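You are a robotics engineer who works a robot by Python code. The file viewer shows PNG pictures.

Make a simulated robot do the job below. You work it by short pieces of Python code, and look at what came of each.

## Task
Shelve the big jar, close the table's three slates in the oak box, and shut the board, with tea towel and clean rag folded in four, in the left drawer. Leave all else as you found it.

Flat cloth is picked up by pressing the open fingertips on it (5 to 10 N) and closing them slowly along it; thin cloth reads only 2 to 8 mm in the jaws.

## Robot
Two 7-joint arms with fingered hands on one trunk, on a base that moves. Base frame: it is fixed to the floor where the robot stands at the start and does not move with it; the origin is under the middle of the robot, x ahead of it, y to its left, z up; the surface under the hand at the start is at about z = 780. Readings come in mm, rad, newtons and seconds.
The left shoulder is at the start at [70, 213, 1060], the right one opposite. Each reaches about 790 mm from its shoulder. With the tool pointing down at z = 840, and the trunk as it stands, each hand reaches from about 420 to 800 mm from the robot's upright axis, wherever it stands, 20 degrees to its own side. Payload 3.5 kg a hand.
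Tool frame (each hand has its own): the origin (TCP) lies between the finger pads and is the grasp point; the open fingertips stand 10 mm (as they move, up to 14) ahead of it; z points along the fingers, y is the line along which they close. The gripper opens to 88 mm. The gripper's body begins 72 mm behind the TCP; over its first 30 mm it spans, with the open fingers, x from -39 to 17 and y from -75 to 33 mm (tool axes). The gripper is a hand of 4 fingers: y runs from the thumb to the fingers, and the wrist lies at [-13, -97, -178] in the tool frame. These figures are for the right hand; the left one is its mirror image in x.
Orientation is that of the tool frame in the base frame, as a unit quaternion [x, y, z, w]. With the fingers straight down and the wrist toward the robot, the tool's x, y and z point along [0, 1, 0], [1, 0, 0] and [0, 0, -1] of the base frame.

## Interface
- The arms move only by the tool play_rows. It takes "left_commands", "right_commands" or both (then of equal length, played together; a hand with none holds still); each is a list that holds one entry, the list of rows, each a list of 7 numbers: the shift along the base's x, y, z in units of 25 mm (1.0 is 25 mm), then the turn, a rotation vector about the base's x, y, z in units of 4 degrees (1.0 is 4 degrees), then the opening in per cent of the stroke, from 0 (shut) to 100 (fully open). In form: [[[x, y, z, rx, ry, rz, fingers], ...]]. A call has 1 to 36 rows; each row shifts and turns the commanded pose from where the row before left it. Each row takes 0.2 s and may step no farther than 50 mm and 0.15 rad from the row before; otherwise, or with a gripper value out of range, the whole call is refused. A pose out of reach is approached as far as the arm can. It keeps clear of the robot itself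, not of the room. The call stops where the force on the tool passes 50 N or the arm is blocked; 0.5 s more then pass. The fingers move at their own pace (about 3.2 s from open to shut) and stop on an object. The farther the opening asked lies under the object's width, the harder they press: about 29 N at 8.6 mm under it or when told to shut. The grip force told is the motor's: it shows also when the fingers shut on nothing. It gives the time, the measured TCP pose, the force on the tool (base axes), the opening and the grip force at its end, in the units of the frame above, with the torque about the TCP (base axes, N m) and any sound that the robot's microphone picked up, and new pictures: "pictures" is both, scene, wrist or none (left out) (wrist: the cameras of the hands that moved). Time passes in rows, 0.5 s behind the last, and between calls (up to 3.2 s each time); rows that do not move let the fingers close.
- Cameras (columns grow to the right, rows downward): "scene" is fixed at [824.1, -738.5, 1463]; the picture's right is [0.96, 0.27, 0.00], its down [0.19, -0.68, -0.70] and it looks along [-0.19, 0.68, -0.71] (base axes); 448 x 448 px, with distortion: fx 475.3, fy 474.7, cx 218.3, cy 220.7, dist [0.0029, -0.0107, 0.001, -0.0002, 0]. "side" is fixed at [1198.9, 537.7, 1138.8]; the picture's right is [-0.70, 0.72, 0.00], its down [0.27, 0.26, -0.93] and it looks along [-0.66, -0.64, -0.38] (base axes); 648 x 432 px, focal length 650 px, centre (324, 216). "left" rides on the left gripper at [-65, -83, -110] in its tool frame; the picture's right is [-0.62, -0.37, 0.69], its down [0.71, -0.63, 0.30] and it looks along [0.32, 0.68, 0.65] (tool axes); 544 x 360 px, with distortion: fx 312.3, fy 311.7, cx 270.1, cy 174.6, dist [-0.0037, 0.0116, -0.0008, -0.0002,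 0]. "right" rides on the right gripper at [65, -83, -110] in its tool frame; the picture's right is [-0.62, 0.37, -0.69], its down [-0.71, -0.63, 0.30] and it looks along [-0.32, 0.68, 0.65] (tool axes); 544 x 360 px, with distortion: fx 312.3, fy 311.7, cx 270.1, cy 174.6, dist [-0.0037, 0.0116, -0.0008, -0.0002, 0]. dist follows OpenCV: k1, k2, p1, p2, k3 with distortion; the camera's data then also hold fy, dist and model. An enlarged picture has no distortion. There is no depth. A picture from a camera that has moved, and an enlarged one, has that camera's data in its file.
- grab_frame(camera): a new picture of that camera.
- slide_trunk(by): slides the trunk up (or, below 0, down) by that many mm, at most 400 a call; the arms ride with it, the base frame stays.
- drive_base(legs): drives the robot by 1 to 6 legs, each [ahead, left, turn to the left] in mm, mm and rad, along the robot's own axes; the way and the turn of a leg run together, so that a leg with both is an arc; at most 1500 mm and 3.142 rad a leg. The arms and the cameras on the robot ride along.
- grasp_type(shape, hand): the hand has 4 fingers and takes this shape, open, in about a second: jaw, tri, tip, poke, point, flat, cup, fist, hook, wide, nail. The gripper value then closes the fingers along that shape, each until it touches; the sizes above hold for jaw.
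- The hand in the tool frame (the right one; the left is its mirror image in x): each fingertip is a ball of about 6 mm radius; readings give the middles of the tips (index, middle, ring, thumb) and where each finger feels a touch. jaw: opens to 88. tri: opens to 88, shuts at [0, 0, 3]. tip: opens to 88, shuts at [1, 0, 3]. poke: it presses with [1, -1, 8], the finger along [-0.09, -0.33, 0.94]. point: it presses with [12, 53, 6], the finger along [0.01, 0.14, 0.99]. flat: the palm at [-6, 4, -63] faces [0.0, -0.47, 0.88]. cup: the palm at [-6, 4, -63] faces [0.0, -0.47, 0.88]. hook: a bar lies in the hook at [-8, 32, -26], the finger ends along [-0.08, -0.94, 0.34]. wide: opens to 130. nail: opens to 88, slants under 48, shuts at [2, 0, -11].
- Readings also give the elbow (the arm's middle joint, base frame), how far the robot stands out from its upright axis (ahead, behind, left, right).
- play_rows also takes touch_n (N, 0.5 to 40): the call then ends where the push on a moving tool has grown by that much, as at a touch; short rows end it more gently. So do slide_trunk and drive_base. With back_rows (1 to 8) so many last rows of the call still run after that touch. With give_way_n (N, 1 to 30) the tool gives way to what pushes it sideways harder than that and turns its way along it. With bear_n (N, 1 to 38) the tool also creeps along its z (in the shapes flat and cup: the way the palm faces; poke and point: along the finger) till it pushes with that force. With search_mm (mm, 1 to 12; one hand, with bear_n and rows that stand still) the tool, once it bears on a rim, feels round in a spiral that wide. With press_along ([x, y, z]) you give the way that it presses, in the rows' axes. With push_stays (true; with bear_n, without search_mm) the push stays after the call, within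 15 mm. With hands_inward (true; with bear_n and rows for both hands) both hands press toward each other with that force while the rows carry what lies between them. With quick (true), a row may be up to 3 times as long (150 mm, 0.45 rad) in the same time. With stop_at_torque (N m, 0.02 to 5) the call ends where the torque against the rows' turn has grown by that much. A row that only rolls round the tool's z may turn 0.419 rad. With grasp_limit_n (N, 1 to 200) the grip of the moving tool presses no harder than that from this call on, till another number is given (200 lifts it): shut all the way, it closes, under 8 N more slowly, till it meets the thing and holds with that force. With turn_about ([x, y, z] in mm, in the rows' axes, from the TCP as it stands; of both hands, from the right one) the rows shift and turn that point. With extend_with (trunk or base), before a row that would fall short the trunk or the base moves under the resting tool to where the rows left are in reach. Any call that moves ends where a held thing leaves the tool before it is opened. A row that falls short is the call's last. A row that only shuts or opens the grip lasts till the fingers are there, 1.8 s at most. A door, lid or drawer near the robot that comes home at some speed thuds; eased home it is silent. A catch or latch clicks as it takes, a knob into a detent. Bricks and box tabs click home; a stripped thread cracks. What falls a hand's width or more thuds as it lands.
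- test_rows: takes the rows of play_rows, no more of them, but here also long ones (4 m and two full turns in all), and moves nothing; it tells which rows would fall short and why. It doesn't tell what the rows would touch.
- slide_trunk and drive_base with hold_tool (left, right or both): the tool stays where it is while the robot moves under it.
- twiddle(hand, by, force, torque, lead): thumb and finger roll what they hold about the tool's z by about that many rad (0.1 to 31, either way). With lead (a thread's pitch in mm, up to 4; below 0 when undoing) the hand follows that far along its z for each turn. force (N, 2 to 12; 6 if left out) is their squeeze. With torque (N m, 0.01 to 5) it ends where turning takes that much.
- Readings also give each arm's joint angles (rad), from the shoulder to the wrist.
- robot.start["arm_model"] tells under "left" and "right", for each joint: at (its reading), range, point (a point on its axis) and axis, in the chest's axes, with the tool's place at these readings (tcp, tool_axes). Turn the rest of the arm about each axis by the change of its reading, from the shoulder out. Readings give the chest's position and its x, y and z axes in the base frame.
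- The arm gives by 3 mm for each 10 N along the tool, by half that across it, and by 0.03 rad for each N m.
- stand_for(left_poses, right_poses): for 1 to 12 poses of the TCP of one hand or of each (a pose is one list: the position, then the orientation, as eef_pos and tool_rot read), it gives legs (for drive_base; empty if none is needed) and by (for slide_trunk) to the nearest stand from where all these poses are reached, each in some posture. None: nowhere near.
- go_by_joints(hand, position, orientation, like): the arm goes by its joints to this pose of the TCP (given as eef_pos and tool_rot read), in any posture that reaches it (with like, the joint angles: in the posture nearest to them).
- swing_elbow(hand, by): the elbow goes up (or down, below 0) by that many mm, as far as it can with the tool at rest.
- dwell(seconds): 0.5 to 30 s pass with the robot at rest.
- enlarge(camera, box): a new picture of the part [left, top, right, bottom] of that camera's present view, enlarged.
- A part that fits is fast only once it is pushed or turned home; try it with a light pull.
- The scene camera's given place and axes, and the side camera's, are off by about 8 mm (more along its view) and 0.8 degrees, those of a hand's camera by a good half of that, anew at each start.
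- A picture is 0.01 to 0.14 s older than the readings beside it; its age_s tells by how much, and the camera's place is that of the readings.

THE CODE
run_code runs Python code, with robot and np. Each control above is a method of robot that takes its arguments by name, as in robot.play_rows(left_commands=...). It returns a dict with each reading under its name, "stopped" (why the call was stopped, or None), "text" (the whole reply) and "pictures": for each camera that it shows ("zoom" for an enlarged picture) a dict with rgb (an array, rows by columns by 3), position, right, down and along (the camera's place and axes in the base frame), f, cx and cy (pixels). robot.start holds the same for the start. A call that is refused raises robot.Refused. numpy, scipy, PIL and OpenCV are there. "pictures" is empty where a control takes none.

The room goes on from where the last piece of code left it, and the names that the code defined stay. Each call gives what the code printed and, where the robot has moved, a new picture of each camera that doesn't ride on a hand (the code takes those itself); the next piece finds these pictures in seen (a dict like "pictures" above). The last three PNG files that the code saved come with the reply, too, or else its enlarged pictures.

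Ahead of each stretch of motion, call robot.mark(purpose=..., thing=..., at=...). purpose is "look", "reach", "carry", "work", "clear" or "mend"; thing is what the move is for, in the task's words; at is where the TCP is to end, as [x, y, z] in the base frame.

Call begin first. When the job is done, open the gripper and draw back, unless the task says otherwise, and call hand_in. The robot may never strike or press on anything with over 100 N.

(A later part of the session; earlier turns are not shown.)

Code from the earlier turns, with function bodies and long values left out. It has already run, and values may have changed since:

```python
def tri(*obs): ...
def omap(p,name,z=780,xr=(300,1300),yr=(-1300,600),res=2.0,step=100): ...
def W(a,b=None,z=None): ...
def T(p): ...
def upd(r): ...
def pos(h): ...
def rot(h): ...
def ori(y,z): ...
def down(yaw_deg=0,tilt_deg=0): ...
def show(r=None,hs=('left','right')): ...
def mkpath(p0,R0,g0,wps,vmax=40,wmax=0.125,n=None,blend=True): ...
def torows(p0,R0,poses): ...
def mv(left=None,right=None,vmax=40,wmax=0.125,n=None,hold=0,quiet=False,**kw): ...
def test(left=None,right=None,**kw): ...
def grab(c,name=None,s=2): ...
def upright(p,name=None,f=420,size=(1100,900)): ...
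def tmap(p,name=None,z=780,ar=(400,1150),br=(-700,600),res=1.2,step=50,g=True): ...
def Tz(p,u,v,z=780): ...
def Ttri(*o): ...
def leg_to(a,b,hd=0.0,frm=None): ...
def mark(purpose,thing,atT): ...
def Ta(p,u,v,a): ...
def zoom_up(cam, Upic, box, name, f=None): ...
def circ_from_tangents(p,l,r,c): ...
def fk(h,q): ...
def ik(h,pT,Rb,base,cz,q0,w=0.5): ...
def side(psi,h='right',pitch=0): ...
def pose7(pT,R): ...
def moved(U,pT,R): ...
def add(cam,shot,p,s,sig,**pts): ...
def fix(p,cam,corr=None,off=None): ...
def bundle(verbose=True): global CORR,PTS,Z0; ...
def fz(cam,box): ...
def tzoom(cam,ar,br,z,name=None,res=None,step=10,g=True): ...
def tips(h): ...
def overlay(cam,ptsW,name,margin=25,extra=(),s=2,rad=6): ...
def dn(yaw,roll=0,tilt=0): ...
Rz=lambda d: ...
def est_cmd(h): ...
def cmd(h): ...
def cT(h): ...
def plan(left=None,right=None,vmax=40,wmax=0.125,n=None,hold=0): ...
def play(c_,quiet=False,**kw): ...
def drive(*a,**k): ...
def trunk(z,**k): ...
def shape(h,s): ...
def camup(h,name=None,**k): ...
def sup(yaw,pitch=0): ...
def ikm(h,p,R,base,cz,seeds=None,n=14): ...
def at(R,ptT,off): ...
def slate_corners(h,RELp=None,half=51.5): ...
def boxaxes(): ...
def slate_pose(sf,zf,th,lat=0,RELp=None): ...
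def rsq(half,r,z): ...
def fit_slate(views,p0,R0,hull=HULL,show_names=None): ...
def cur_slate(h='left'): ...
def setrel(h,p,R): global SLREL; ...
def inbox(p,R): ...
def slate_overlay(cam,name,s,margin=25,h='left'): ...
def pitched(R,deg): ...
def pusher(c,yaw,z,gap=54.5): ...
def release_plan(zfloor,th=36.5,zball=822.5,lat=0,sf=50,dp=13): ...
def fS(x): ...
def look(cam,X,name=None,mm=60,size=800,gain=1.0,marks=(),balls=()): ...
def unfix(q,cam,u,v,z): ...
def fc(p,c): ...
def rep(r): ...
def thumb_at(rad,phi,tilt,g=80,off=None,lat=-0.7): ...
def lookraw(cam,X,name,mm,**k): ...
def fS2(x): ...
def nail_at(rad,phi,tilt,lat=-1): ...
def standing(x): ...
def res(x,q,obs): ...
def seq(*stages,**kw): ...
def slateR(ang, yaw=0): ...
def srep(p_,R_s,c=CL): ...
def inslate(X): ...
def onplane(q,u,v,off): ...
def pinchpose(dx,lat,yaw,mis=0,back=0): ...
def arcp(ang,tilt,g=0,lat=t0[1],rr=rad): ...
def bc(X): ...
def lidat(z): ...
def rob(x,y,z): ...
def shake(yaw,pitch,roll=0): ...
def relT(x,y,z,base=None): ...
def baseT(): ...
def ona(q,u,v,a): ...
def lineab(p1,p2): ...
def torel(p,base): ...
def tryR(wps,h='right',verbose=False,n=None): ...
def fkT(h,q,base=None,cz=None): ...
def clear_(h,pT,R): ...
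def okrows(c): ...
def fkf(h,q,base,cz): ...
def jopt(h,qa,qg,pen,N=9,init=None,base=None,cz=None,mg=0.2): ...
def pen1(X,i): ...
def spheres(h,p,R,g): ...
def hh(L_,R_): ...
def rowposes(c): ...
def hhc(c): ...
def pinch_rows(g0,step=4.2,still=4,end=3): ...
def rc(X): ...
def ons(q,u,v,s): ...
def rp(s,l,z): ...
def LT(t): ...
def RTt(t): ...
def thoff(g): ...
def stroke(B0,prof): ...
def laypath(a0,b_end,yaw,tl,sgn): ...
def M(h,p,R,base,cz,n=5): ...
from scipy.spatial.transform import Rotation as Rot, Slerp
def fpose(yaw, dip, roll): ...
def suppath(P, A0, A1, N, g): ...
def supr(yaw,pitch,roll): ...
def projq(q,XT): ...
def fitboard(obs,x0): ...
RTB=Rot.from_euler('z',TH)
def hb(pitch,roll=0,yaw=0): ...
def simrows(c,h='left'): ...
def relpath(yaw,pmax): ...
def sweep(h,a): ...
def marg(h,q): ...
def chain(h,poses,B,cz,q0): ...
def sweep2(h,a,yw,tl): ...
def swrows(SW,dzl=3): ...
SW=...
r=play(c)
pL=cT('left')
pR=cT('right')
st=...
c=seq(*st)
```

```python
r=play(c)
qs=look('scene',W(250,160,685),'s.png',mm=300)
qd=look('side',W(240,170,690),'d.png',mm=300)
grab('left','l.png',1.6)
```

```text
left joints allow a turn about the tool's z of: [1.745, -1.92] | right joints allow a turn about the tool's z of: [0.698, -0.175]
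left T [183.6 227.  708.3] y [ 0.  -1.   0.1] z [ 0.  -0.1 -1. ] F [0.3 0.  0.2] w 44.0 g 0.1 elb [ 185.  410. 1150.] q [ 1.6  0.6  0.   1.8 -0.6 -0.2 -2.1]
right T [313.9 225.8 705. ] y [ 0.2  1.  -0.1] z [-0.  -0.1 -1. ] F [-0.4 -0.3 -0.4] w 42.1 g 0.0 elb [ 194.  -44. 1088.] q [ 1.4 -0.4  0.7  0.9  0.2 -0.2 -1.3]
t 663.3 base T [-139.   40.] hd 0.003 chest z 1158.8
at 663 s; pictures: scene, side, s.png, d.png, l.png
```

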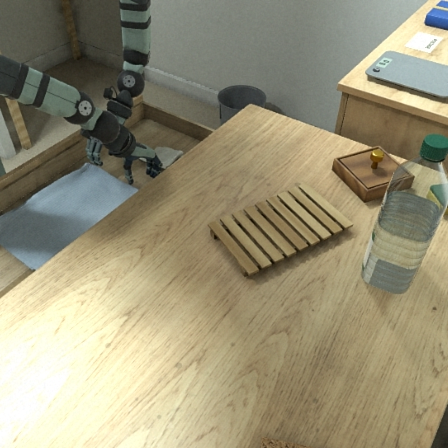

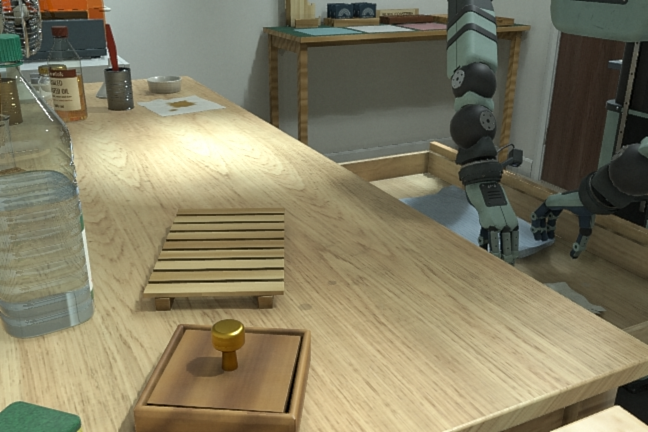

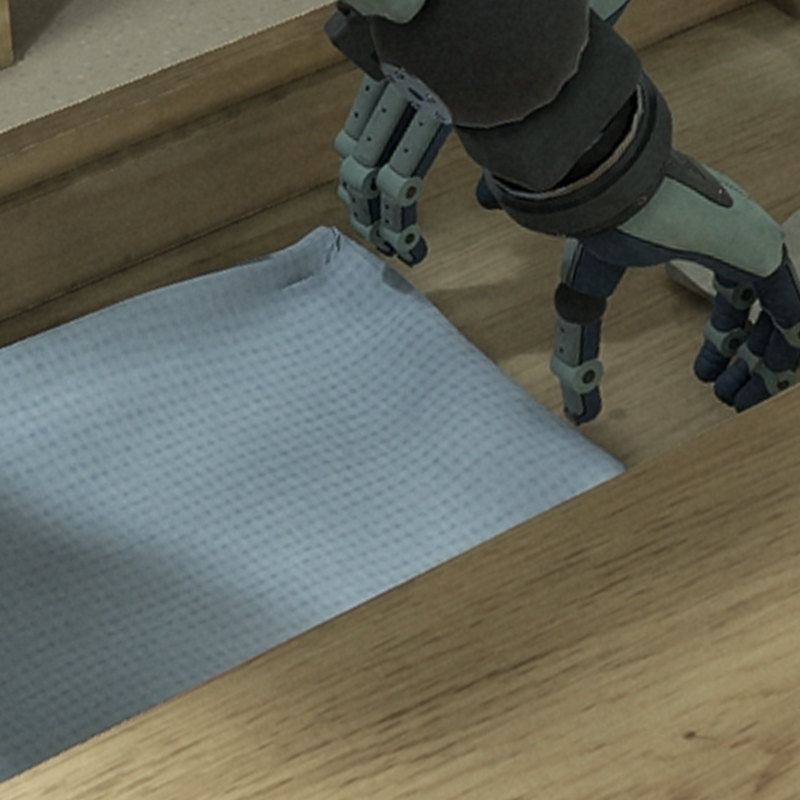

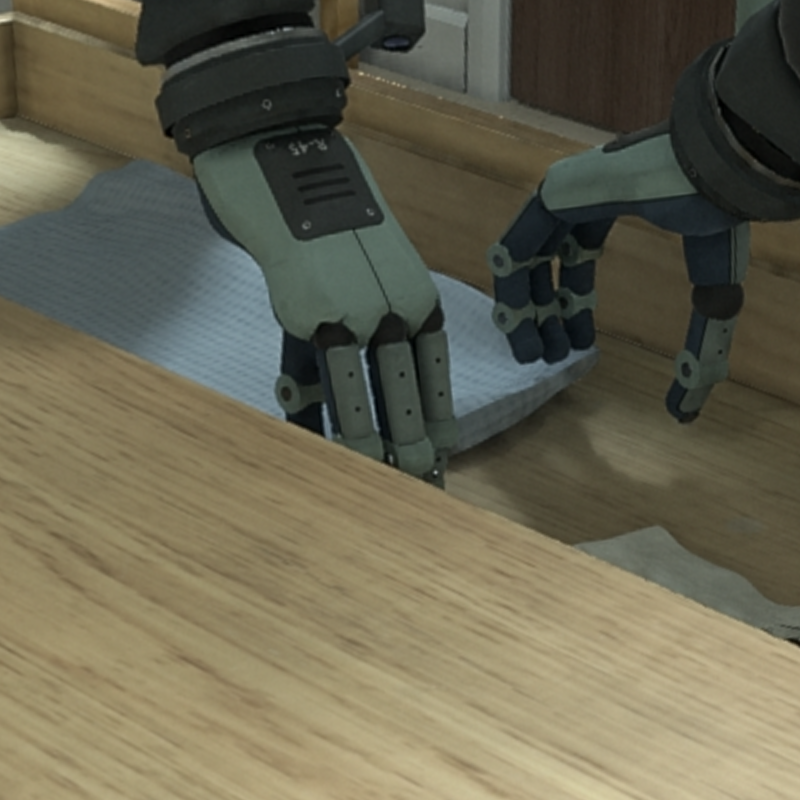

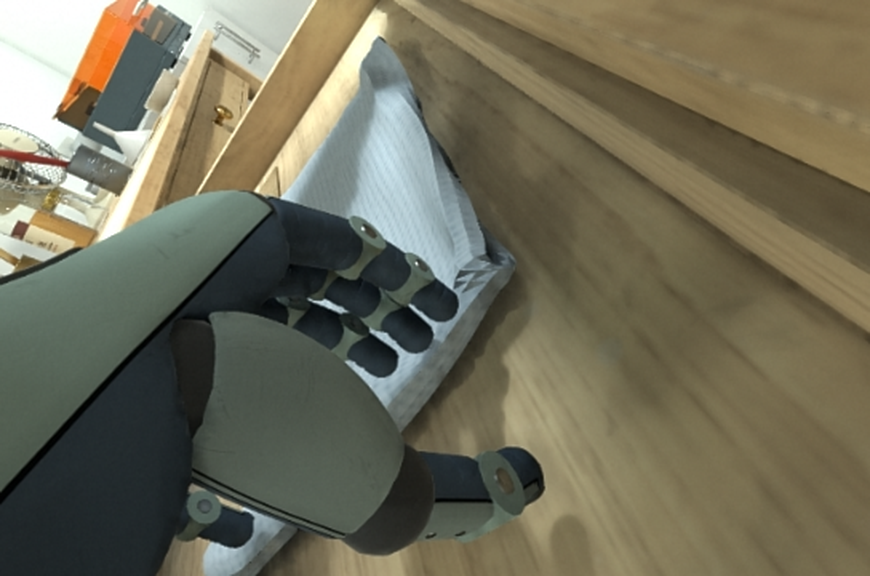

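```python
for B in [(-230,40,0),(-270,40,0),(-310,40,0)]:
    for cz in (1160,):
        for yw,tl in [(-10,70),(-25,70),(-10,60)]:
            print(B,cz,yw,tl,[M('left',(a,165,694),down(yw,tl),B,cz,n=5) for a in (55,250,448)])
```

```text
(-230, 40, 0) 1160 -10 70 [(0.02, 0.0), (0.27, 0.0), None]
(-230, 40, 0) 1160 -25 70 [(0.02, 0.0), (0.39, 0.0), None]
(-230, 40, 0) 1160 -10 60 [(0.02, 0.0), (0.02, 0.0), None]
(-270, 40, 0) 1160 -10 70 [(0.02, 0.0), (0.08, 0.0), None]
(-270, 40, 0) 1160 -25 70 [(0.02, 0.0), (0.19, 0.0), None]
(-270, 40, 0) 1160 -10 60 [(0.02, 0.0), (0.07, 0.0), None]
(-310, 40, 0) 1160 -10 70 [(0.02, 0.0), None, None]
(-310, 40, 0) 1160 -25 70 [(0.02, 0.0), None, None]
(-310, 40, 0) 1160 -10 60 [(0.02, 0.0), (0.28, 0.0), None]
at 663 s; pictures: none, as the robot has not moved
```

```python
for B in [(-220,20,0),(-270,20,0)]:
    for cz in (1160,1060):
        for yw,tl in [(-15,40),(-35,40),(-15,50)]:
            print(B,cz,yw,tl,[M('left',(a,122,698),down(yw,tl),B,cz,n=5) for a in (30,230,420)])
```

```text
(-220, 20, 0) 1160 -15 40 [(0.02, 0.0), (0.06, 0.0), (0.56, 0.0)]
(-220, 20, 0) 1160 -35 40 [(0.02, 0.0), (0.26, 0.0), (0.36, 0.0)]
(-220, 20, 0) 1160 -15 50 [(0.02, 0.0), (0.02, 0.0), (0.3, 0.0)]
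(-220, 20, 0) 1060 -15 40 [None, (0.06, 0.0), (0.76, 0.0)]
(-220, 20, 0) 1060 -35 40 [(0.1, 0.0), (0.43, 0.0), (0.65, 0.0)]
(-220, 20, 0) 1060 -15 50 [(0.02, 0.8), (0.02, 0.0), (0.52, 0.0)]
(-270, 20, 0) 1160 -15 40 [(0.02, 0.0), (0.19, 0.0), (0.17, 0.2)]
(-270, 20, 0) 1160 -35 40 [(0.05, 0.0), (0.33, 0.0), None]
(-270, 20, 0) 1160 -15 50 [(0.02, 0.0), (0.03, 0.0), None]
(-270, 20, 0) 1060 -15 40 [None, (0.19, 0.0), (0.67, 0.0)]
(-270, 20, 0) 1060 -35 40 [(0.18, 0.0), (0.5, 0.0), (0.66, 0.0)]
(-270, 20, 0) 1060 -15 50 [(0.02, 0.0), (0.04, 0.0), (0.6, 0.0)]
at 663 s; pictures: none, as the robot has not moved
```

```python
for B in [(-139,40,0),(-200,20,0)]:
    for yw,dip,ro in [(-10,45,-90),(-10,55,-60),(-30,50,-70),(-30,55,-30),(-45,60,0),(-20,50,60),(-20,50,90)]:
        R=fpose(yw,dip,ro)
        print(B,yw,dip,ro,[M('left',(a,120,698),R,B,1160,n=4) for a in (30,230,420)],'z',T(W(0,0,0)+R.apply([0,0,1]))-T(W(0,0,0)))
```

```text
(-139, 40, 0) -10 45 -90 [(0.02, 0.0), (0.56, 0.0), (0.85, 0.0)] z [ 0.5 -0.6 -0.6]
(-139, 40, 0) -10 55 -60 [(0.09, 0.0), (0.51, 0.0), (0.77, 0.0)] z [ 0.2 -0.5 -0.9]
(-139, 40, 0) -30 50 -70 [(0.14, 0.0), (0.54, 0.0), (0.85, 0.0)] z [ 0.2 -0.6 -0.8]
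(-139, 40, 0) -30 55 -30 [(0.02, 0.0), (0.52, 0.0), (0.73, 0.0)] z [ 0.  -0.3 -1. ]
(-139, 40, 0) -45 60 0 [(0.19, 0.0), (0.56, 0.0), (0.58, 0.0)] z [ 0. -0. -1.]
(-139, 40, 0) -20 50 60 [(0.16, 0.0), (0.15, 0.0), (0.41, 0.0)] z [ 0.5  0.3 -0.8]
(-139, 40, 0) -20 50 90 [(0.24, 0.0), (0.06, 0.0), (0.26, 0.0)] z [ 0.7  0.3 -0.7]
(-200, 20, 0) -10 45 -90 [(0.15, 0.0), (0.67, 0.0), (0.77, 0.0)] z [ 0.5 -0.6 -0.6]
(-200, 20, 0) -10 55 -60 [(0.28, 0.0), (0.64, 0.0), (0.67, 0.0)] z [ 0.2 -0.5 -0.9]
(-200, 20, 0) -30 50 -70 [(0.3, 0.0), (0.66, 0.0), (0.74, 0.0)] z [ 0.2 -0.6 -0.8]
(-200, 20, 0) -30 55 -30 [(0.13, 0.0), (0.67, 0.0), (0.63, 0.0)] z [ 0.  -0.3 -1. ]
(-200, 20, 0) -45 60 0 [(0.27, 0.0), (0.74, 0.0), (0.48, 0.0)] z [ 0. -0. -1.]
(-200, 20, 0) -20 50 60 [(0.3, 0.0), (0.55, 0.0), (0.36, 0.0)] z [ 0.5  0.3 -0.8]
(-200, 20, 0) -20 50 90 [(0.32, 0.0), (0.37, 0.0), (0.24, 0.0)] z [ 0.7  0.3 -0.7]
at 663 s; pictures: none, as the robot has not moved
```

```python
def handpts():
    P=[]
    for x_ in (-5,9,23):
        chain_=[np.array([x_,6,3]),np.array([x_,16,-9]),np.array([x_,27,-28]),np.array([x_,26,-70])]
        for a_,b_ in zip(chain_,chain_[1:]):
            for t in np.linspace(0,1,6): P.append((a_+(b_-a_)*t,7))
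    for t in np.linspace(0,1,8): P.append((np.array([0,-7,3])+(np.array([0,-40,-60])-np.array([0,-7,3]))*t,7))
    for x_ in (-17,39):
        for y_,z_ in [(33,-72),(20,-102),(-75,-72),(-75,-102),(-30,-140)]: P.append((np.array([x_,y_,z_]),0))
    P.append((np.array([13,-97,-178]),45)); P.append((np.array([-68,-90,-117]),20))
    return P
HP=handpts()
def relpts(R): return np.array([np.r_[RTB.inv().apply(R.apply(p)),r_] for p,r_ in HP])
for nm,R in [('f-20,50,60',fpose(-20,50,60)),('f-20,45,50',fpose(-20,45,50)),('f-25,40,45',fpose(-25,40,45)),('f-30,35,30',fpose(-30,35,30)),('d-35,42',down(-35,42)),('f-10,45,-90',fpose(-10,45,-90)),('f10,40,-70',fpose(10,40,-70))]:
    Q=relpts(R); f=Q[:,0]+Q[:,3]; i=np.argmax(f[:54]); lead=Q[i]
    hi=Q[(Q[:,2]-lead[2]+Q[:,3]>55)&(Q[:,2]-lead[2]-Q[:,3]<90)]
    print(nm,'lead',i,lead[:3],'behind at table edge',round(f[i]-(hi[:,0]+hi[:,3]).max()),[M('left',np.array([a,116,696])-lead[:3]-[7,0,0],R,(-220,20,0),1160,n=4) for a in (45,230,428)])
```

```text
f-20,50,60 lead 36 [21.8  0.8  9.8] behind at table edge 22 [(0.36, 0.0), (0.48, 0.0), (0.34, 0.0)]
f-20,45,50 lead 36 [21.1  4.9 10.3] behind at table edge 19 [(0.3, 0.0), (0.38, 0.0), (0.38, 0.0)]
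f-25,40,45 lead 36 [20.6  5.3 11. ] behind at table edge 22 [(0.23, 0.0), (0.53, 0.0), (0.42, 0.0)]
f-30,35,30 lead 36 [20.3  9.1  9. ] behind at table edge 20 [(0.02, 0.0), (0.44, 0.0), (0.48, 0.0)]
d-35,42 lead 36 [18.5 15.1  1.8] behind at table edge 14 [(0.02, 0.0), (0.19, 0.0), (0.23, 0.0)]
f-10,45,-90 lead 0 [ 8.   2.5 -0.4] behind at table edge 47 [(0.21, 0.0), (0.7, 0.0), (0.71, 0.0)]
f10,40,-70 lead 0 [7.6 3.3 1.1] behind at table edge 36 [None, (0.43, 0.0), (0.59, 0.0)]
at 663 s; pictures: none, as the robot has not moved
```

```python
for yw,dip,ro in [(-20,42,65),(-15,42,70),(-25,38,60),(-25,42,80),(-30,36,65)]:
    R=fpose(yw,dip,ro); Q=relpts(R); f=Q[:,0]+Q[:,3]; i=np.argmax(f[:54]); lead=Q[i]
    hi=Q[(Q[:,2]-lead[2]+Q[:,3]>55)&(Q[:,2]-lead[2]-Q[:,3]<90)]
    print(yw,dip,ro,'lead',i,lead[:3],'behind',round(f[i]-(hi[:,0]+hi[:,3]).max()),[M('left',np.array([a,116,696])-lead[:3]-[7,0,0],R,(-215,20,0),1160,n=4) for a in (35,230,430)],round((R*rot('left').inv()).magnitude()*57.3))
```

```text
-20 42 65 lead 36 [20.1 -0.7 13. ] behind 35 [(0.27, 0.0), (0.02, 0.0), (0.33, 0.0)] 47
-15 42 70 lead 36 [19.9 -0.9 13.4] behind 35 [(0.2, 0.0), (0.02, 0.0), (0.29, 0.0)] 50
-25 38 60 lead 36 [19.6 -0.1 13.8] behind 38 [(0.33, 0.0), (0.43, 0.0), (0.36, 0.0)] 47
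-25 42 80 lead 36 [17.9 -8.1 13.6] behind 56 [(0.38, 0.0), (0.46, 0.0), (0.29, 0.0)] 52
-30 36 65 lead 36 [18.4 -3.4 14.9] behind 48 [(0.41, 0.0), (0.24, 0.0), (0.37, 0.0)] 49
at 663 s; pictures: none, as the robot has not moved
```

```python
RPU=fpose(-25,42,80); Q=relpts(RPU); LEAD=Q[36,:3]
pL=cT('left'); pR=cT('right')
c=plan(left=[(W(pL+[0,0,60]),down(-90,8),50),(W(150,175,830),Rot.from_quat((down(-90,8).as_quat()*np.sign(down(-90,8).as_quat()@RPU.as_quat())+RPU.as_quat())/2),25),(W(95,150,825),RPU,4)],
       right=[(W(pR+[-5,-5,70]),down(80,-3),50),(W(290,20,880),down(60,0),55),(W(270,-190,900),down(45,0),60)],n=14)
print(okrows(c),min(hhc(c)))
r=play(c)
grab('right','r.png',1.6)
qs=look('scene',W(250,120,685),'s.png',mm=560)
qd=look('side',W(240,100,690),'d.png',mm=500)
```

```text
(False, 'left hand would fall short: row 8, 9, 10, 11, 12, 13, 14 (row 8: joint 4 at its end (1 is at the shoulder); short by 10.0 mm and 0.052 rad; the last pose is in reach with the trunk moved by 50.0 mm; with extend_with the robot looks for a place from which the rows are in reach)') 38
left hand out of reach, approached as far as the arm can: row 8 (row 8: joint 4 at its end (1 is at the shoulder); short by 10.0 mm and 0.052 rad) | left joints allow a turn about the tool's z of: [1.222, 0.0] | right joints allow a turn about the tool's z of: [2.094, -2.269]
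left T [155.2 181.5 821.2] y [-0. -1. -0.] z [ 0.4  0.  -0.9] F [ 0.8  0.3 -0.1] w 21.8 g 0.0 elb [ 195.  369. 1237.] q [ 2.   0.4 -0.2  2.5 -0.8  0.4 -2.6]
right T [289.6  23.1 879.1] y [0.5 0.9 0. ] z [ 0.  0. -1.] F [-0.1 -0.3  0.1] w 48.7 g 0.0 elb [ 194. -267. 1267.] q [ 2.   0.4  0.7  2.1  0.2  0.2 -1.1]
t 666.2 base T [-139.   40.] hd 0.003 chest z 1158.3
at 666 s; pictures: scene, side, r.png, s.png, d.png
```

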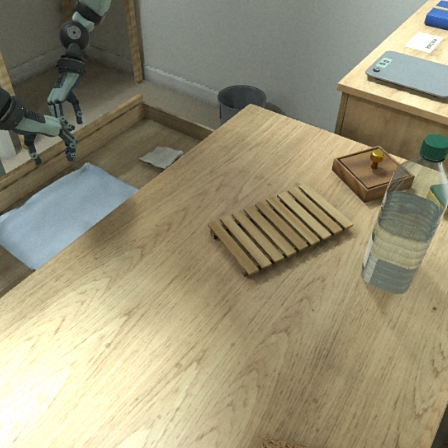

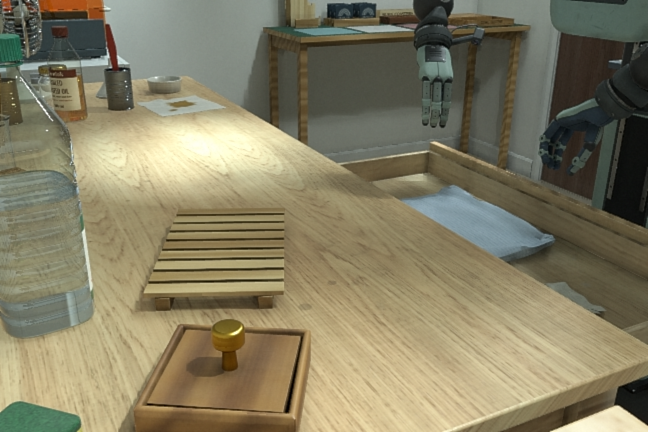

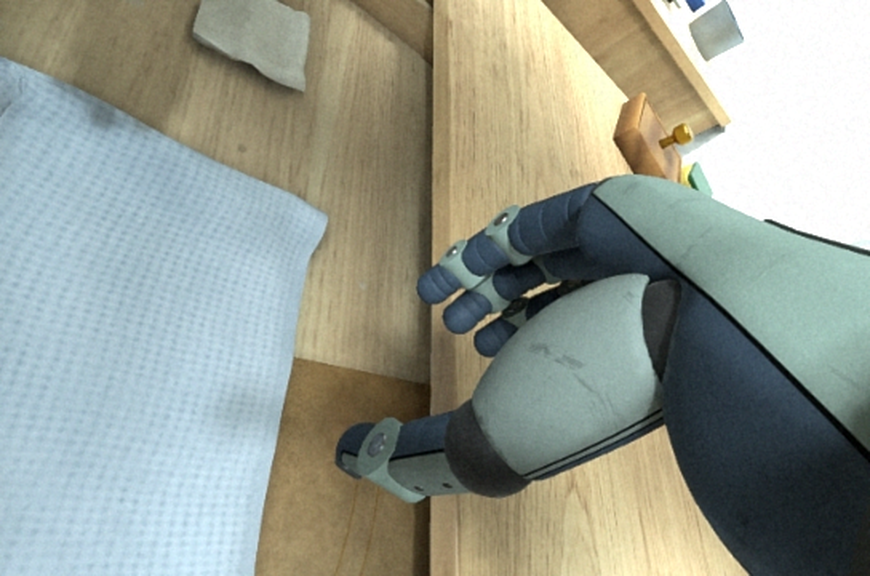

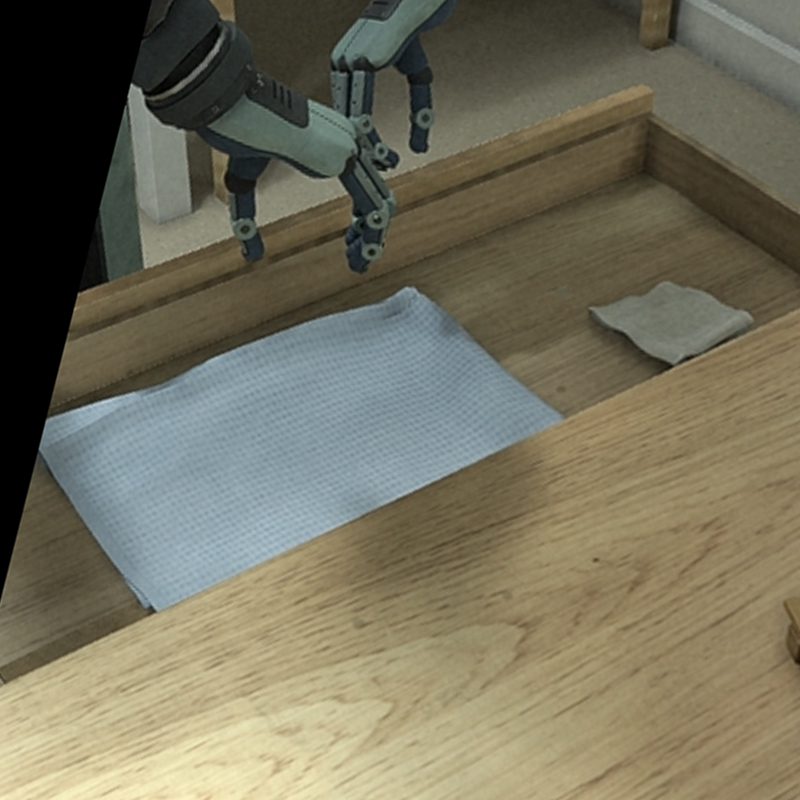

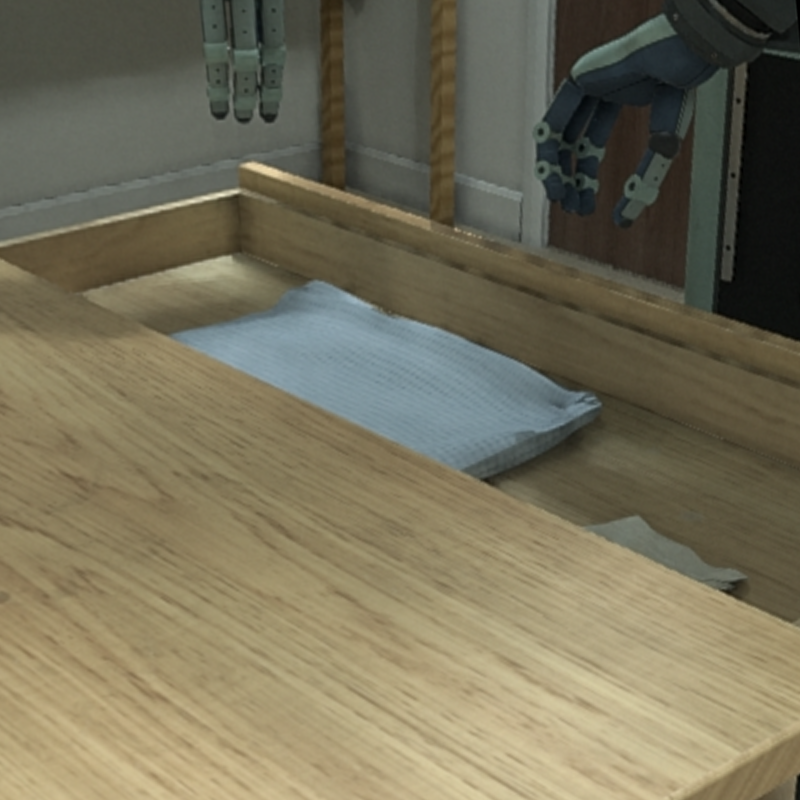

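```python
print('near-left corner',Ttri((qs,410,289),(qd,592,395)))
print('near-right bump',Tz(qd,318,283,690),Tz(qd,318,283,705))
tzoom('scene',(90,420),(-240,440),685,'dr_scene.png',step=20)
qd2=look('side',W(180,30,690),'d.png',mm=300,gain=1.3)
qr2=look('right',W(290,340,680),'r.png',mm=150,gain=1.2)
```

```text
near-left corner (array([161.4, 189.4, 699.9]), [0.3, 0.3])
near-right bump [ 138.5 -110.5  690. ] [165.6 -75.9 705. ]
at 666 s; pictures: dr_scene.png, d.png, r.png
```

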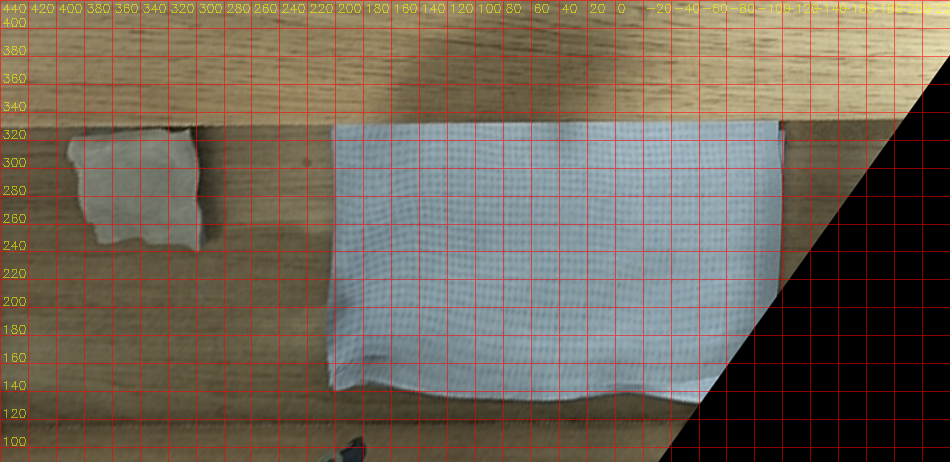

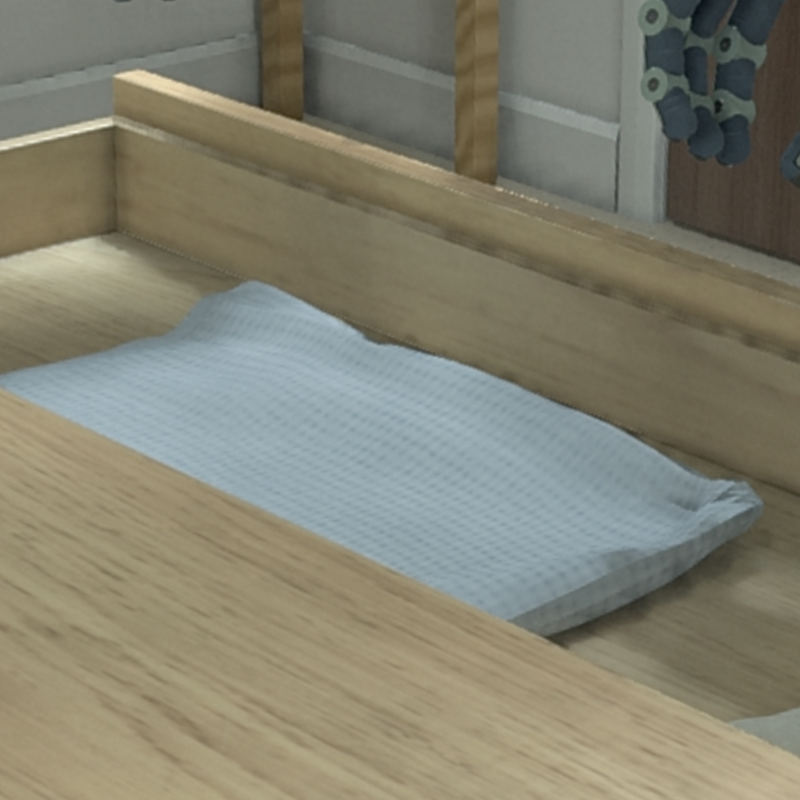

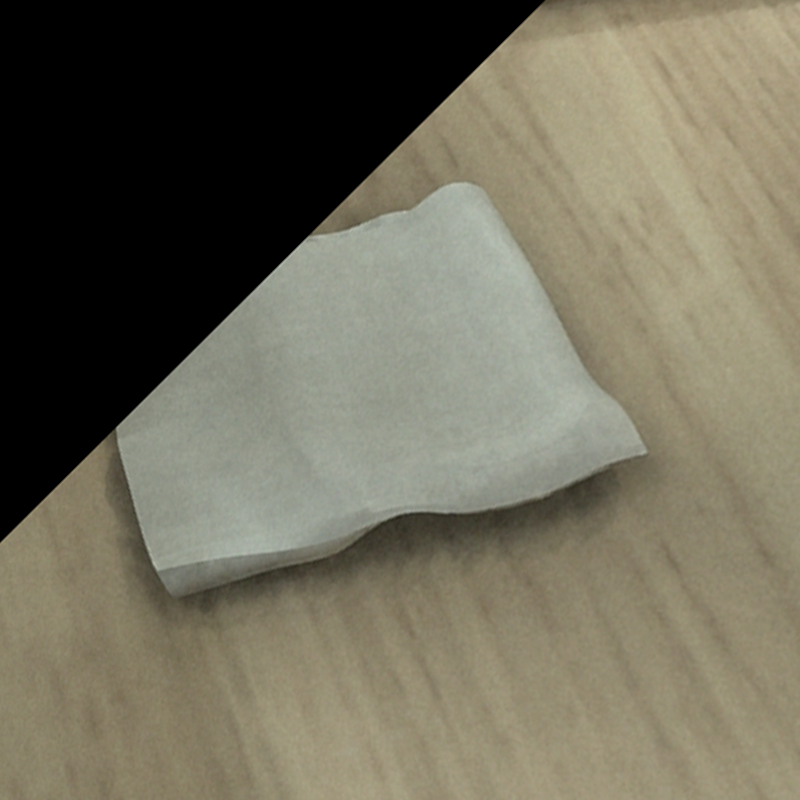

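```python
mark('reach','left drawer: its knob',np.array([35,113,700])-LEAD)
r=drive((-232,22,0.0))
def lead(a,z=700): return W(np.array([a,112.5+(a-56)*0.0094,z])-LEAD)
c1=plan(left=[(lead(28,760),RPU,4),(lead(32),RPU,4)],right=[(W(215,-200,890),down(35,0),60)],n=9)
print(okrows(c1),min(hhc(c1)))
c=seq(dict(left=[(lead(28,760),RPU,4),(lead(32),RPU,4)],n=9),dict(left=[(lead(440),RPU,4)],vmax=30))
print(okrows(c))
for p,R in simrows(c1):
    Q=relpts(R)+np.r_[T(p),0]; m=Q[(Q[:,2]-Q[:,3]<748)]
    print(T(p), None if len(m)==0 else round((m[:,0]+m[:,3]).max()))
```

```text
left T [ 58.4 162.2 821.1] y [-0. -1. -0.] z [ 0.4  0.  -0.9] F [ 0.9  0.5 -0.2] w 21.8 g 0.2 elb [ 100.  349. 1237.] q [ 2.   0.4 -0.2  2.5 -0.8  0.4 -2.6]
right T [192.4   2.8 878.5] y [ 0.5  0.9 -0. ] z [-0. -0. -1.] F [-0.3  0.1 -0.1] w 48.9 g 0.0 elb [  95. -285. 1268.] q [ 2.   0.4  0.7  2.1  0.2  0.2 -1.1]
t 667.9 base T [-235.   28.] hd -0.004 chest z 1158.3
stands out [480.0, 260.0, 390.0, 380.0]
(False, 'left hand would fall short: row 2, 3, 5, 6, 7 (row 2: joint 4 at its end (1 is at the shoulder); short by 16.0 mm and 0.087 rad; another posture of the arm reaches the last pose; with extend_with the robot looks for a place from which the rows are in reach)') 160
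(False, 'left hand would fall short: row 2, 3, 5, 6, 7, 24 (row 2: joint 4 at its end (1 is at the shoulder); short by 16.0 mm and 0.087 rad; another posture of the arm reaches the last pose; with extend_with the robot looks for a place from which the rows are in reach)')
[ 54.3 158.6 814.7] None
[ 46.  151.4 801.9] None
[ 37.7 144.3 789.1] None
[ 29.5 137.1 776.3] None
[ 21.2 130.  763.6] None
[ 12.9 122.8 750.8] 29
[ 11.3 120.4 728.1] 36
[ 13.1 120.4 700.3] 38
[ 14.1 120.4 686.4] 39
at 668 s; pictures: scene, side
```

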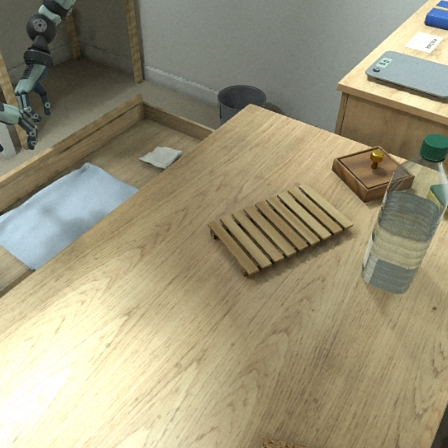

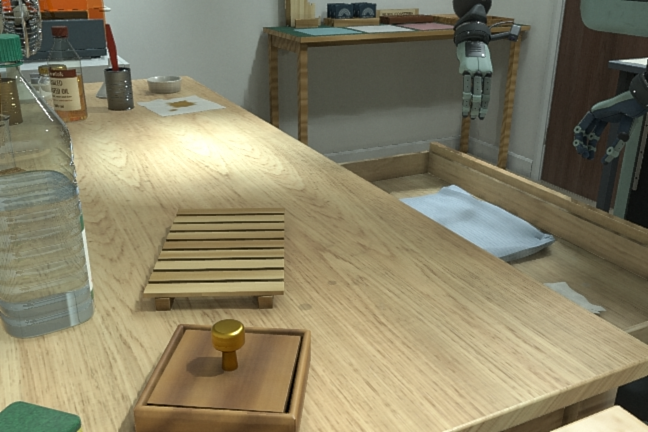

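```python
R0=cmd('left')[1]; SL=Slerp([0,1],Rot.concatenate([R0,RPU]))
wl=[(W(52,164,780),SL(0.0),8),(W(36,160,735),SL(0.3),4),(W(18,140,700),SL(0.7),4),(lead(32),RPU,4)]
c1=plan(left=wl,right=[(W(215,-200,890),down(35,0),60)],n=9)
print(okrows(c1),min(hhc(c1)))
for p,R in simrows(c1):
    Q=relpts(R)+np.r_[T(p),0]; m=Q[(Q[:,2]-Q[:,3]<748)]; k=m[(m[:,2]-m[:,3]<716)&(m[:,1]-m[:,3]<133)] if len(m) else m
    print(T(p), None if len(m)==0 else round((m[:,0]+m[:,3]).max()), None if len(k)==0 else round((k[:,0]+k[:,3]).max()))
for ae in (428,434):
    c=seq(dict(left=wl,n=9),dict(left=[(lead(ae),RPU,4)],vmax=30)); print(ae,okrows(c))
```

```text
(False, 'left hand would fall short: row 5, 6, 7, 8, 9 (row 5: joint 5, 7 at its end (1 is at the shoulder); short by 9.0 mm and 0.052 rad; another posture of the arm reaches the last pose; with extend_with the robot looks for a place from which the rows are in reach)') 161
[ 56.4 162.7 808.5] None None
[ 52.5 163.9 783.2] None None
[ 44.7 162.2 759.5] 48 None
[ 36.3 160.1 735.9] 65 None
[ 29.2 152.5 721.8] 57 None
[ 22.2 144.6 708.1] 49 49
[ 17.2 135.8 697.1] 43 43
[ 15.1 125.5 689.9] 41 41
[ 14.1 120.4 686.4] 39 39
428 (False, 'left hand would fall short: row 5, 6, 7, 8, 9 (row 5: joint 5, 7 at its end (1 is at the shoulder); short by 9.0 mm and 0.052 rad; another posture of the arm reaches the last pose; with extend_with the robot looks for a place from which the rows are in reach)')
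434 (False, 'left hand would fall short: row 5, 6, 7, 8, 9 (row 5: joint 5, 7 at its end (1 is at the shoulder); short by 9.0 mm and 0.052 rad; another posture of the arm reaches the last pose; with extend_with the robot looks for a place from which the rows are in reach)')
at 668 s; pictures: scene, side
```

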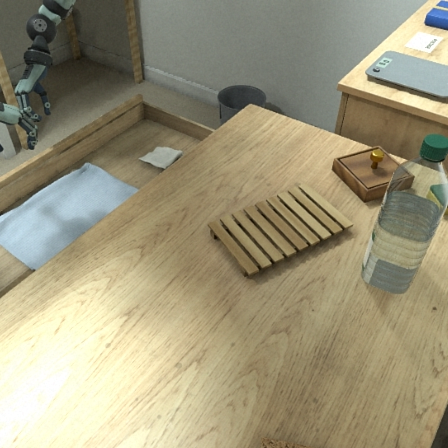

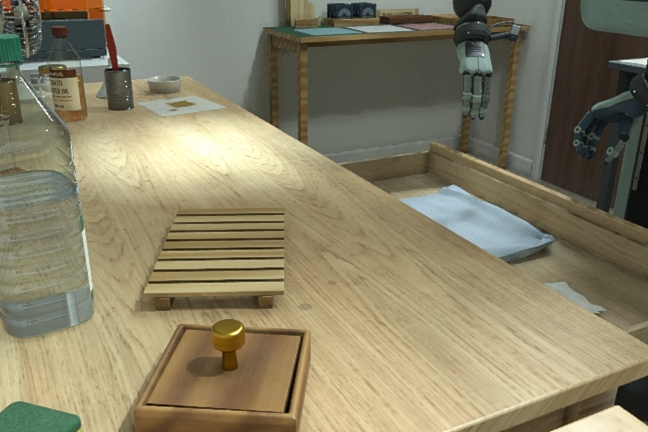

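```python
RING=np.array([23,7.7,0.3])
def ppose(t,a,z=700,db=0): 
    R=SL(t); return (at(R,(a,112.5+(a-56)*0.0094+db,z),RING),R,4)
for t0 in (0.0,0.2):
    wl=[(W(52,164,780),SL(0.0),8),ppose(t0/2,48,738,32),ppose(t0,34,700,0)]
    c1=plan(left=wl,right=[(W(215,-200,890),down(35,0),60)],n=9)
    print(t0,okrows(c1),min(hhc(c1)))
    st=[dict(left=[ppose(t0+(1-t0)*np.clip((a-100)/260,0,1),a)],n=1) for a in list(np.arange(56,400,26))+[410,422,432]]
    c=seq(dict(left=wl,n=9),*st); print(okrows(c))
for p,R in simrows(c1):
    Q=relpts(R)+np.r_[T(p),0]; m=Q[(Q[:,2]-Q[:,3]<748)]; k=m[(m[:,2]-m[:,3]<716)&(m[:,1]-m[:,3]<133)] if len(m) else m
    print(T(p), None if len(m)==0 else round((m[:,0]+m[:,3]).max()), None if len(k)==0 else round((k[:,0]+k[:,3]).max()))
```

```text
0.0 (True, 'every row is in reach') 160
(True, 'every row is in reach')
0.2 (True, 'every row is in reach') 160
(True, 'every row is in reach')
[ 56.9 162.6 811.8] None None
[ 54.  163.4 793.1] None None
[ 49.5 162.9 775. ] None None
[ 41.3 159.3 758.3] 45 None
[ 33.1 155.6 741.7] 62 None
[ 25.8 150.  725.7] 55 None
[ 20.8 138.3 711.6] 50 50
[ 15.9 126.7 697.5] 45 45
[ 13.4 120.9 690.4] 42 42
at 668 s; pictures: scene, side
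```

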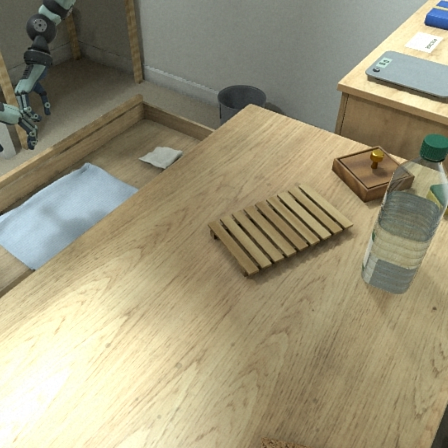

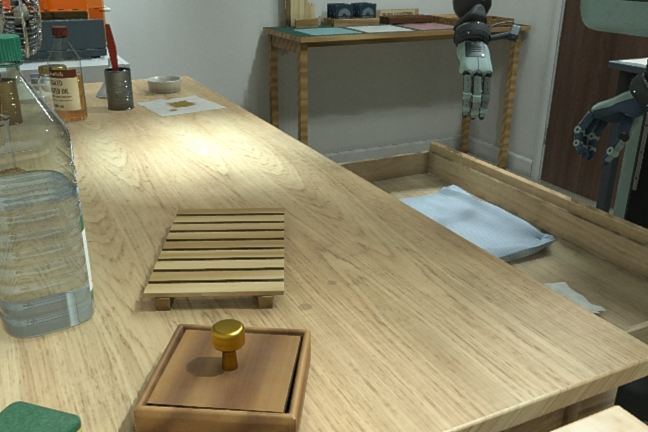

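```python
r=play(c1)
print([T(t) for t in tips('left')])
ql=look('left',W(55,113,698),'l.png',mm=120,balls=tips('left'),gain=1.3)
```

```text
left joints allow a turn about the tool's z of: [2.094, -0.349] | right joints allow a turn about the tool's z of: [4.538, -2.967]
left T [ 13.9 122.1 689.9] y [-0.  -1.  -0.1] z [ 0.5  0.1 -0.9] F [ 0.8  0.5 -0.3] w 4.5 g 0.0 elb [  89.  341. 1044.] q [ 1.2  0.4  0.1  2.2 -1.   0.7 -2.9]
right T [ 214.8 -200.9  889.6] y [0.8 0.6 0. ] z [ 0.  0. -1.] F [-0.  -0.2  0.1] w 54.0 g 0.1 elb [ -15. -423. 1262.] q [ 2.3  1.   0.4  2.2  0.3  0.2 -1.2]
t 670.8 base T [-235.   28.] hd -0.004 chest z 1158.4
[array([ 10.2, 114.8, 685.1]), array([ 22.6, 113.9, 690.7]), array([ 34.4, 113.4, 700.4]), array([ 15.5, 130.3, 689.6])]
at 671 s; pictures: scene, side, l.png
```

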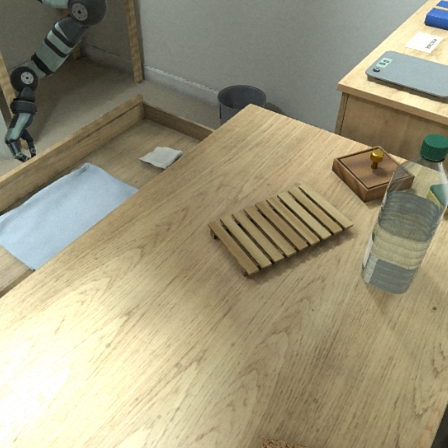

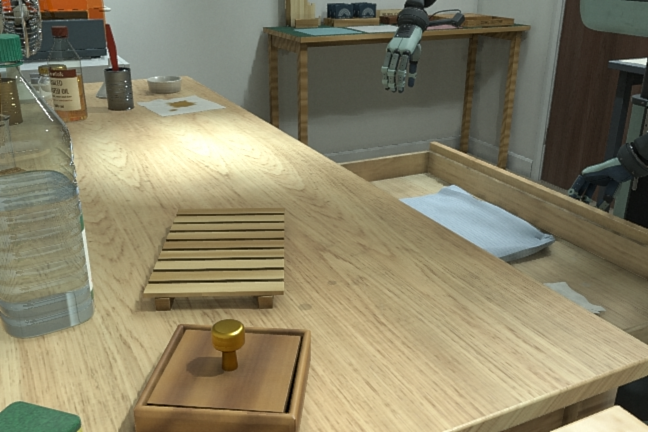

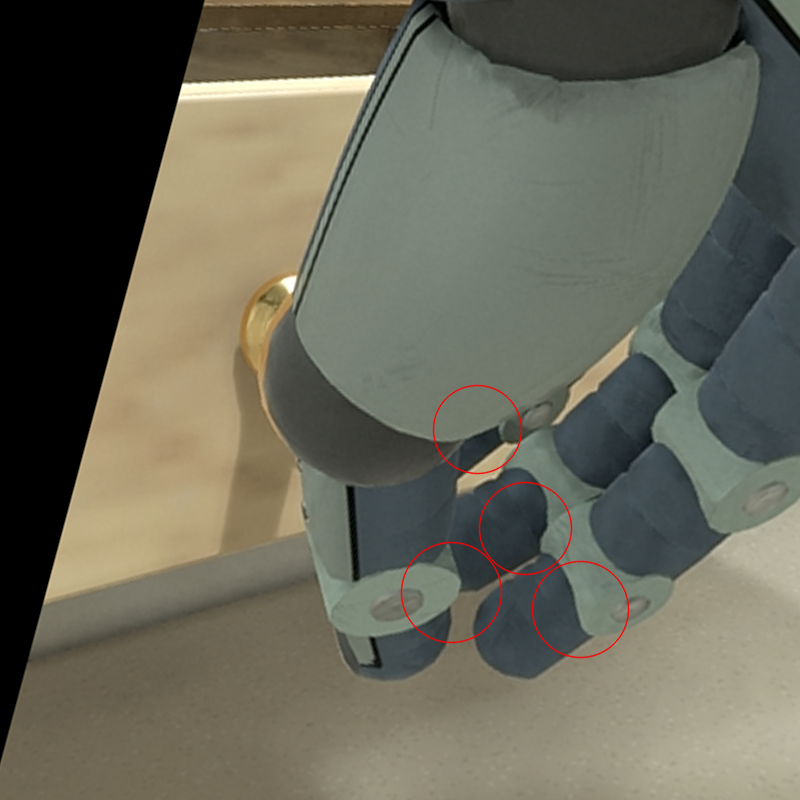

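```python
mark('work','left drawer: push it shut',T(ppose(1,426)[0]))
aa=[45,53,60,70,86,108,134,160,186,212,238,264,290,315,338,358,374,386,394]
c=seq(*[dict(left=[ppose(0.2+0.8*np.clip((a-100)/260,0,1),a)],n=1) for a in aa]); ok=okrows(c); print(ok)
if ok[0]:
    r=play(c)
    print([T(t) for t in tips('left')]); print([l for l in r['text'].split('\n') if 'left_touch' in l or 'heard' in l or 'sound' in l])
    ql=look('left',W(415,116,705),'l.png',mm=200,gain=1.3)
    grab('right','r.png',1.6)
```

```text
(True, 'every row is in reach')
left joints allow a turn about the tool's z of: [1.396, -2.269]
left T [377.3 127.6 683.7] y [ 0.1 -1.  -0.2] z [ 0.7  0.2 -0.7] F [-2.1  1.1 -1. ] w 4.3 g 0.0 elb [ 121.  265. 1082.] q [ 1.4  0.1  0.3  1.1 -0.4  0.3 -2.1]
t 675.0 base T [-235.   28.] hd -0.004 chest z 1158.5
[array([376. , 121.2, 676.9]), array([385.5, 119.3, 686.4]), array([392.7, 116.2, 699.3]), array([378.6, 135.8, 685.2])]
['left_touch: [-, -, [26.6, 7.5, 7.0], -]']
at 675 s; pictures: scene, side, l.png, r.png
```

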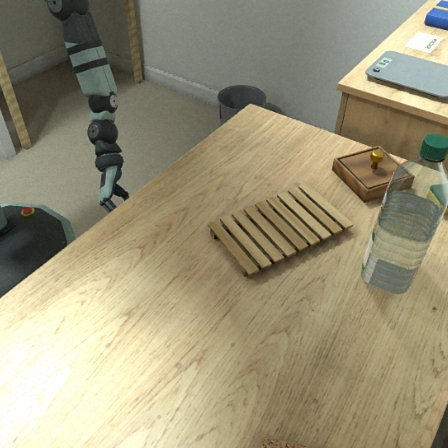

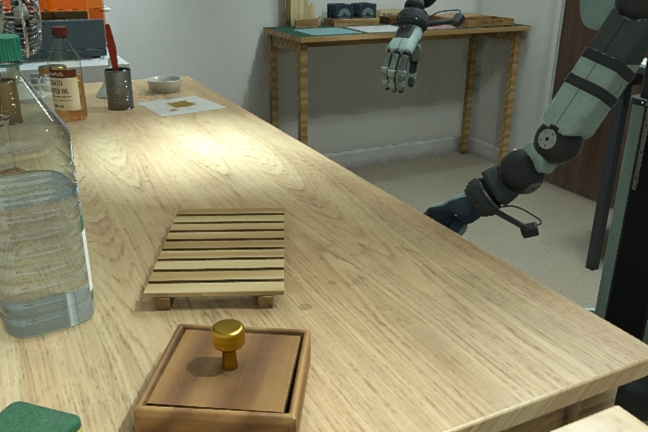

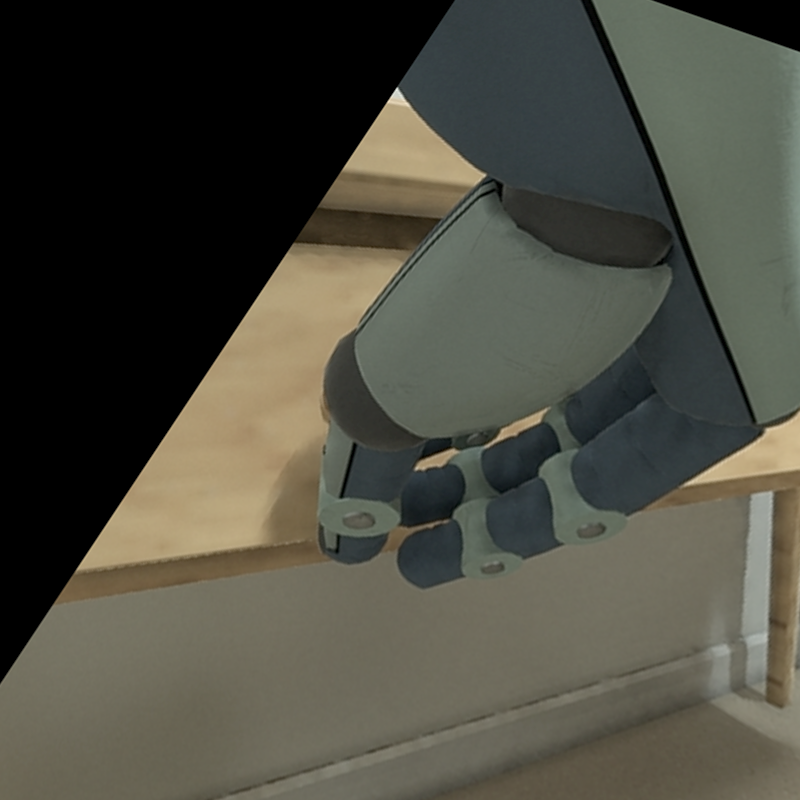

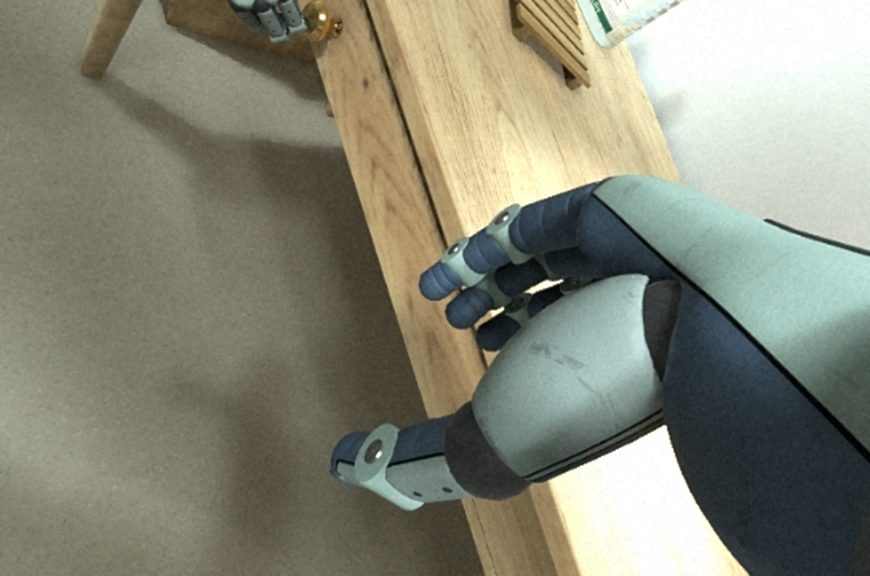

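```python
aa=list(np.arange(398,418,4))+list(np.arange(418,437,2.0))
c=seq(*[dict(left=[ppose(1,a)],n=1) for a in aa]); ok=okrows(c); print(ok)
r=play(c,touch_n=7)
print([T(t) for t in tips('left')]); print([l for l in r['text'].split('\n') if 'left_touch' in l or 'heard' in l or 'sound' in l])
qr=look('right',W(440,110,700),'r.png',mm=170,gain=1.1)
qr2=look('right',W(450,-255,700),'r2.png',mm=170,gain=1.1)
```

```text
(True, 'every row is in reach')
STOPPED: stopped in row 9 (left hand): the force on the tool changed by as much as was asked; the commanded pose now lies on the row's line, as far along as the tool got
left joints allow a turn about the tool's z of: [1.396, -1.92] | heard: click | stopped in row 9 (left hand): the force on the tool changed by as much as was asked; the commanded pose now lies on the row's line, as far along as the tool got
left T [401.1 125.8 682.4] y [ 0.  -1.  -0.2] z [ 0.7  0.2 -0.7] F [-1.4  1.2 -1.3] w 4.3 g 0.0 elb [ 118.  257. 1068.] q [ 1.4  0.1  0.3  0.9 -0.4  0.2 -2.1]
t 677.4 base T [-235.   28.] hd -0.004 chest z 1158.5
[array([399.7, 119.4, 675.6]), array([409.3, 117.4, 685.1]), array([417.3, 114.5, 697.3]), array([402.5, 133.9, 683.9])]
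['left_touch: [-, -, [25.9, 7.4, 5.8], -]', 'heard: click']
at 677 s; pictures: scene, side, r.png, r2.png
```

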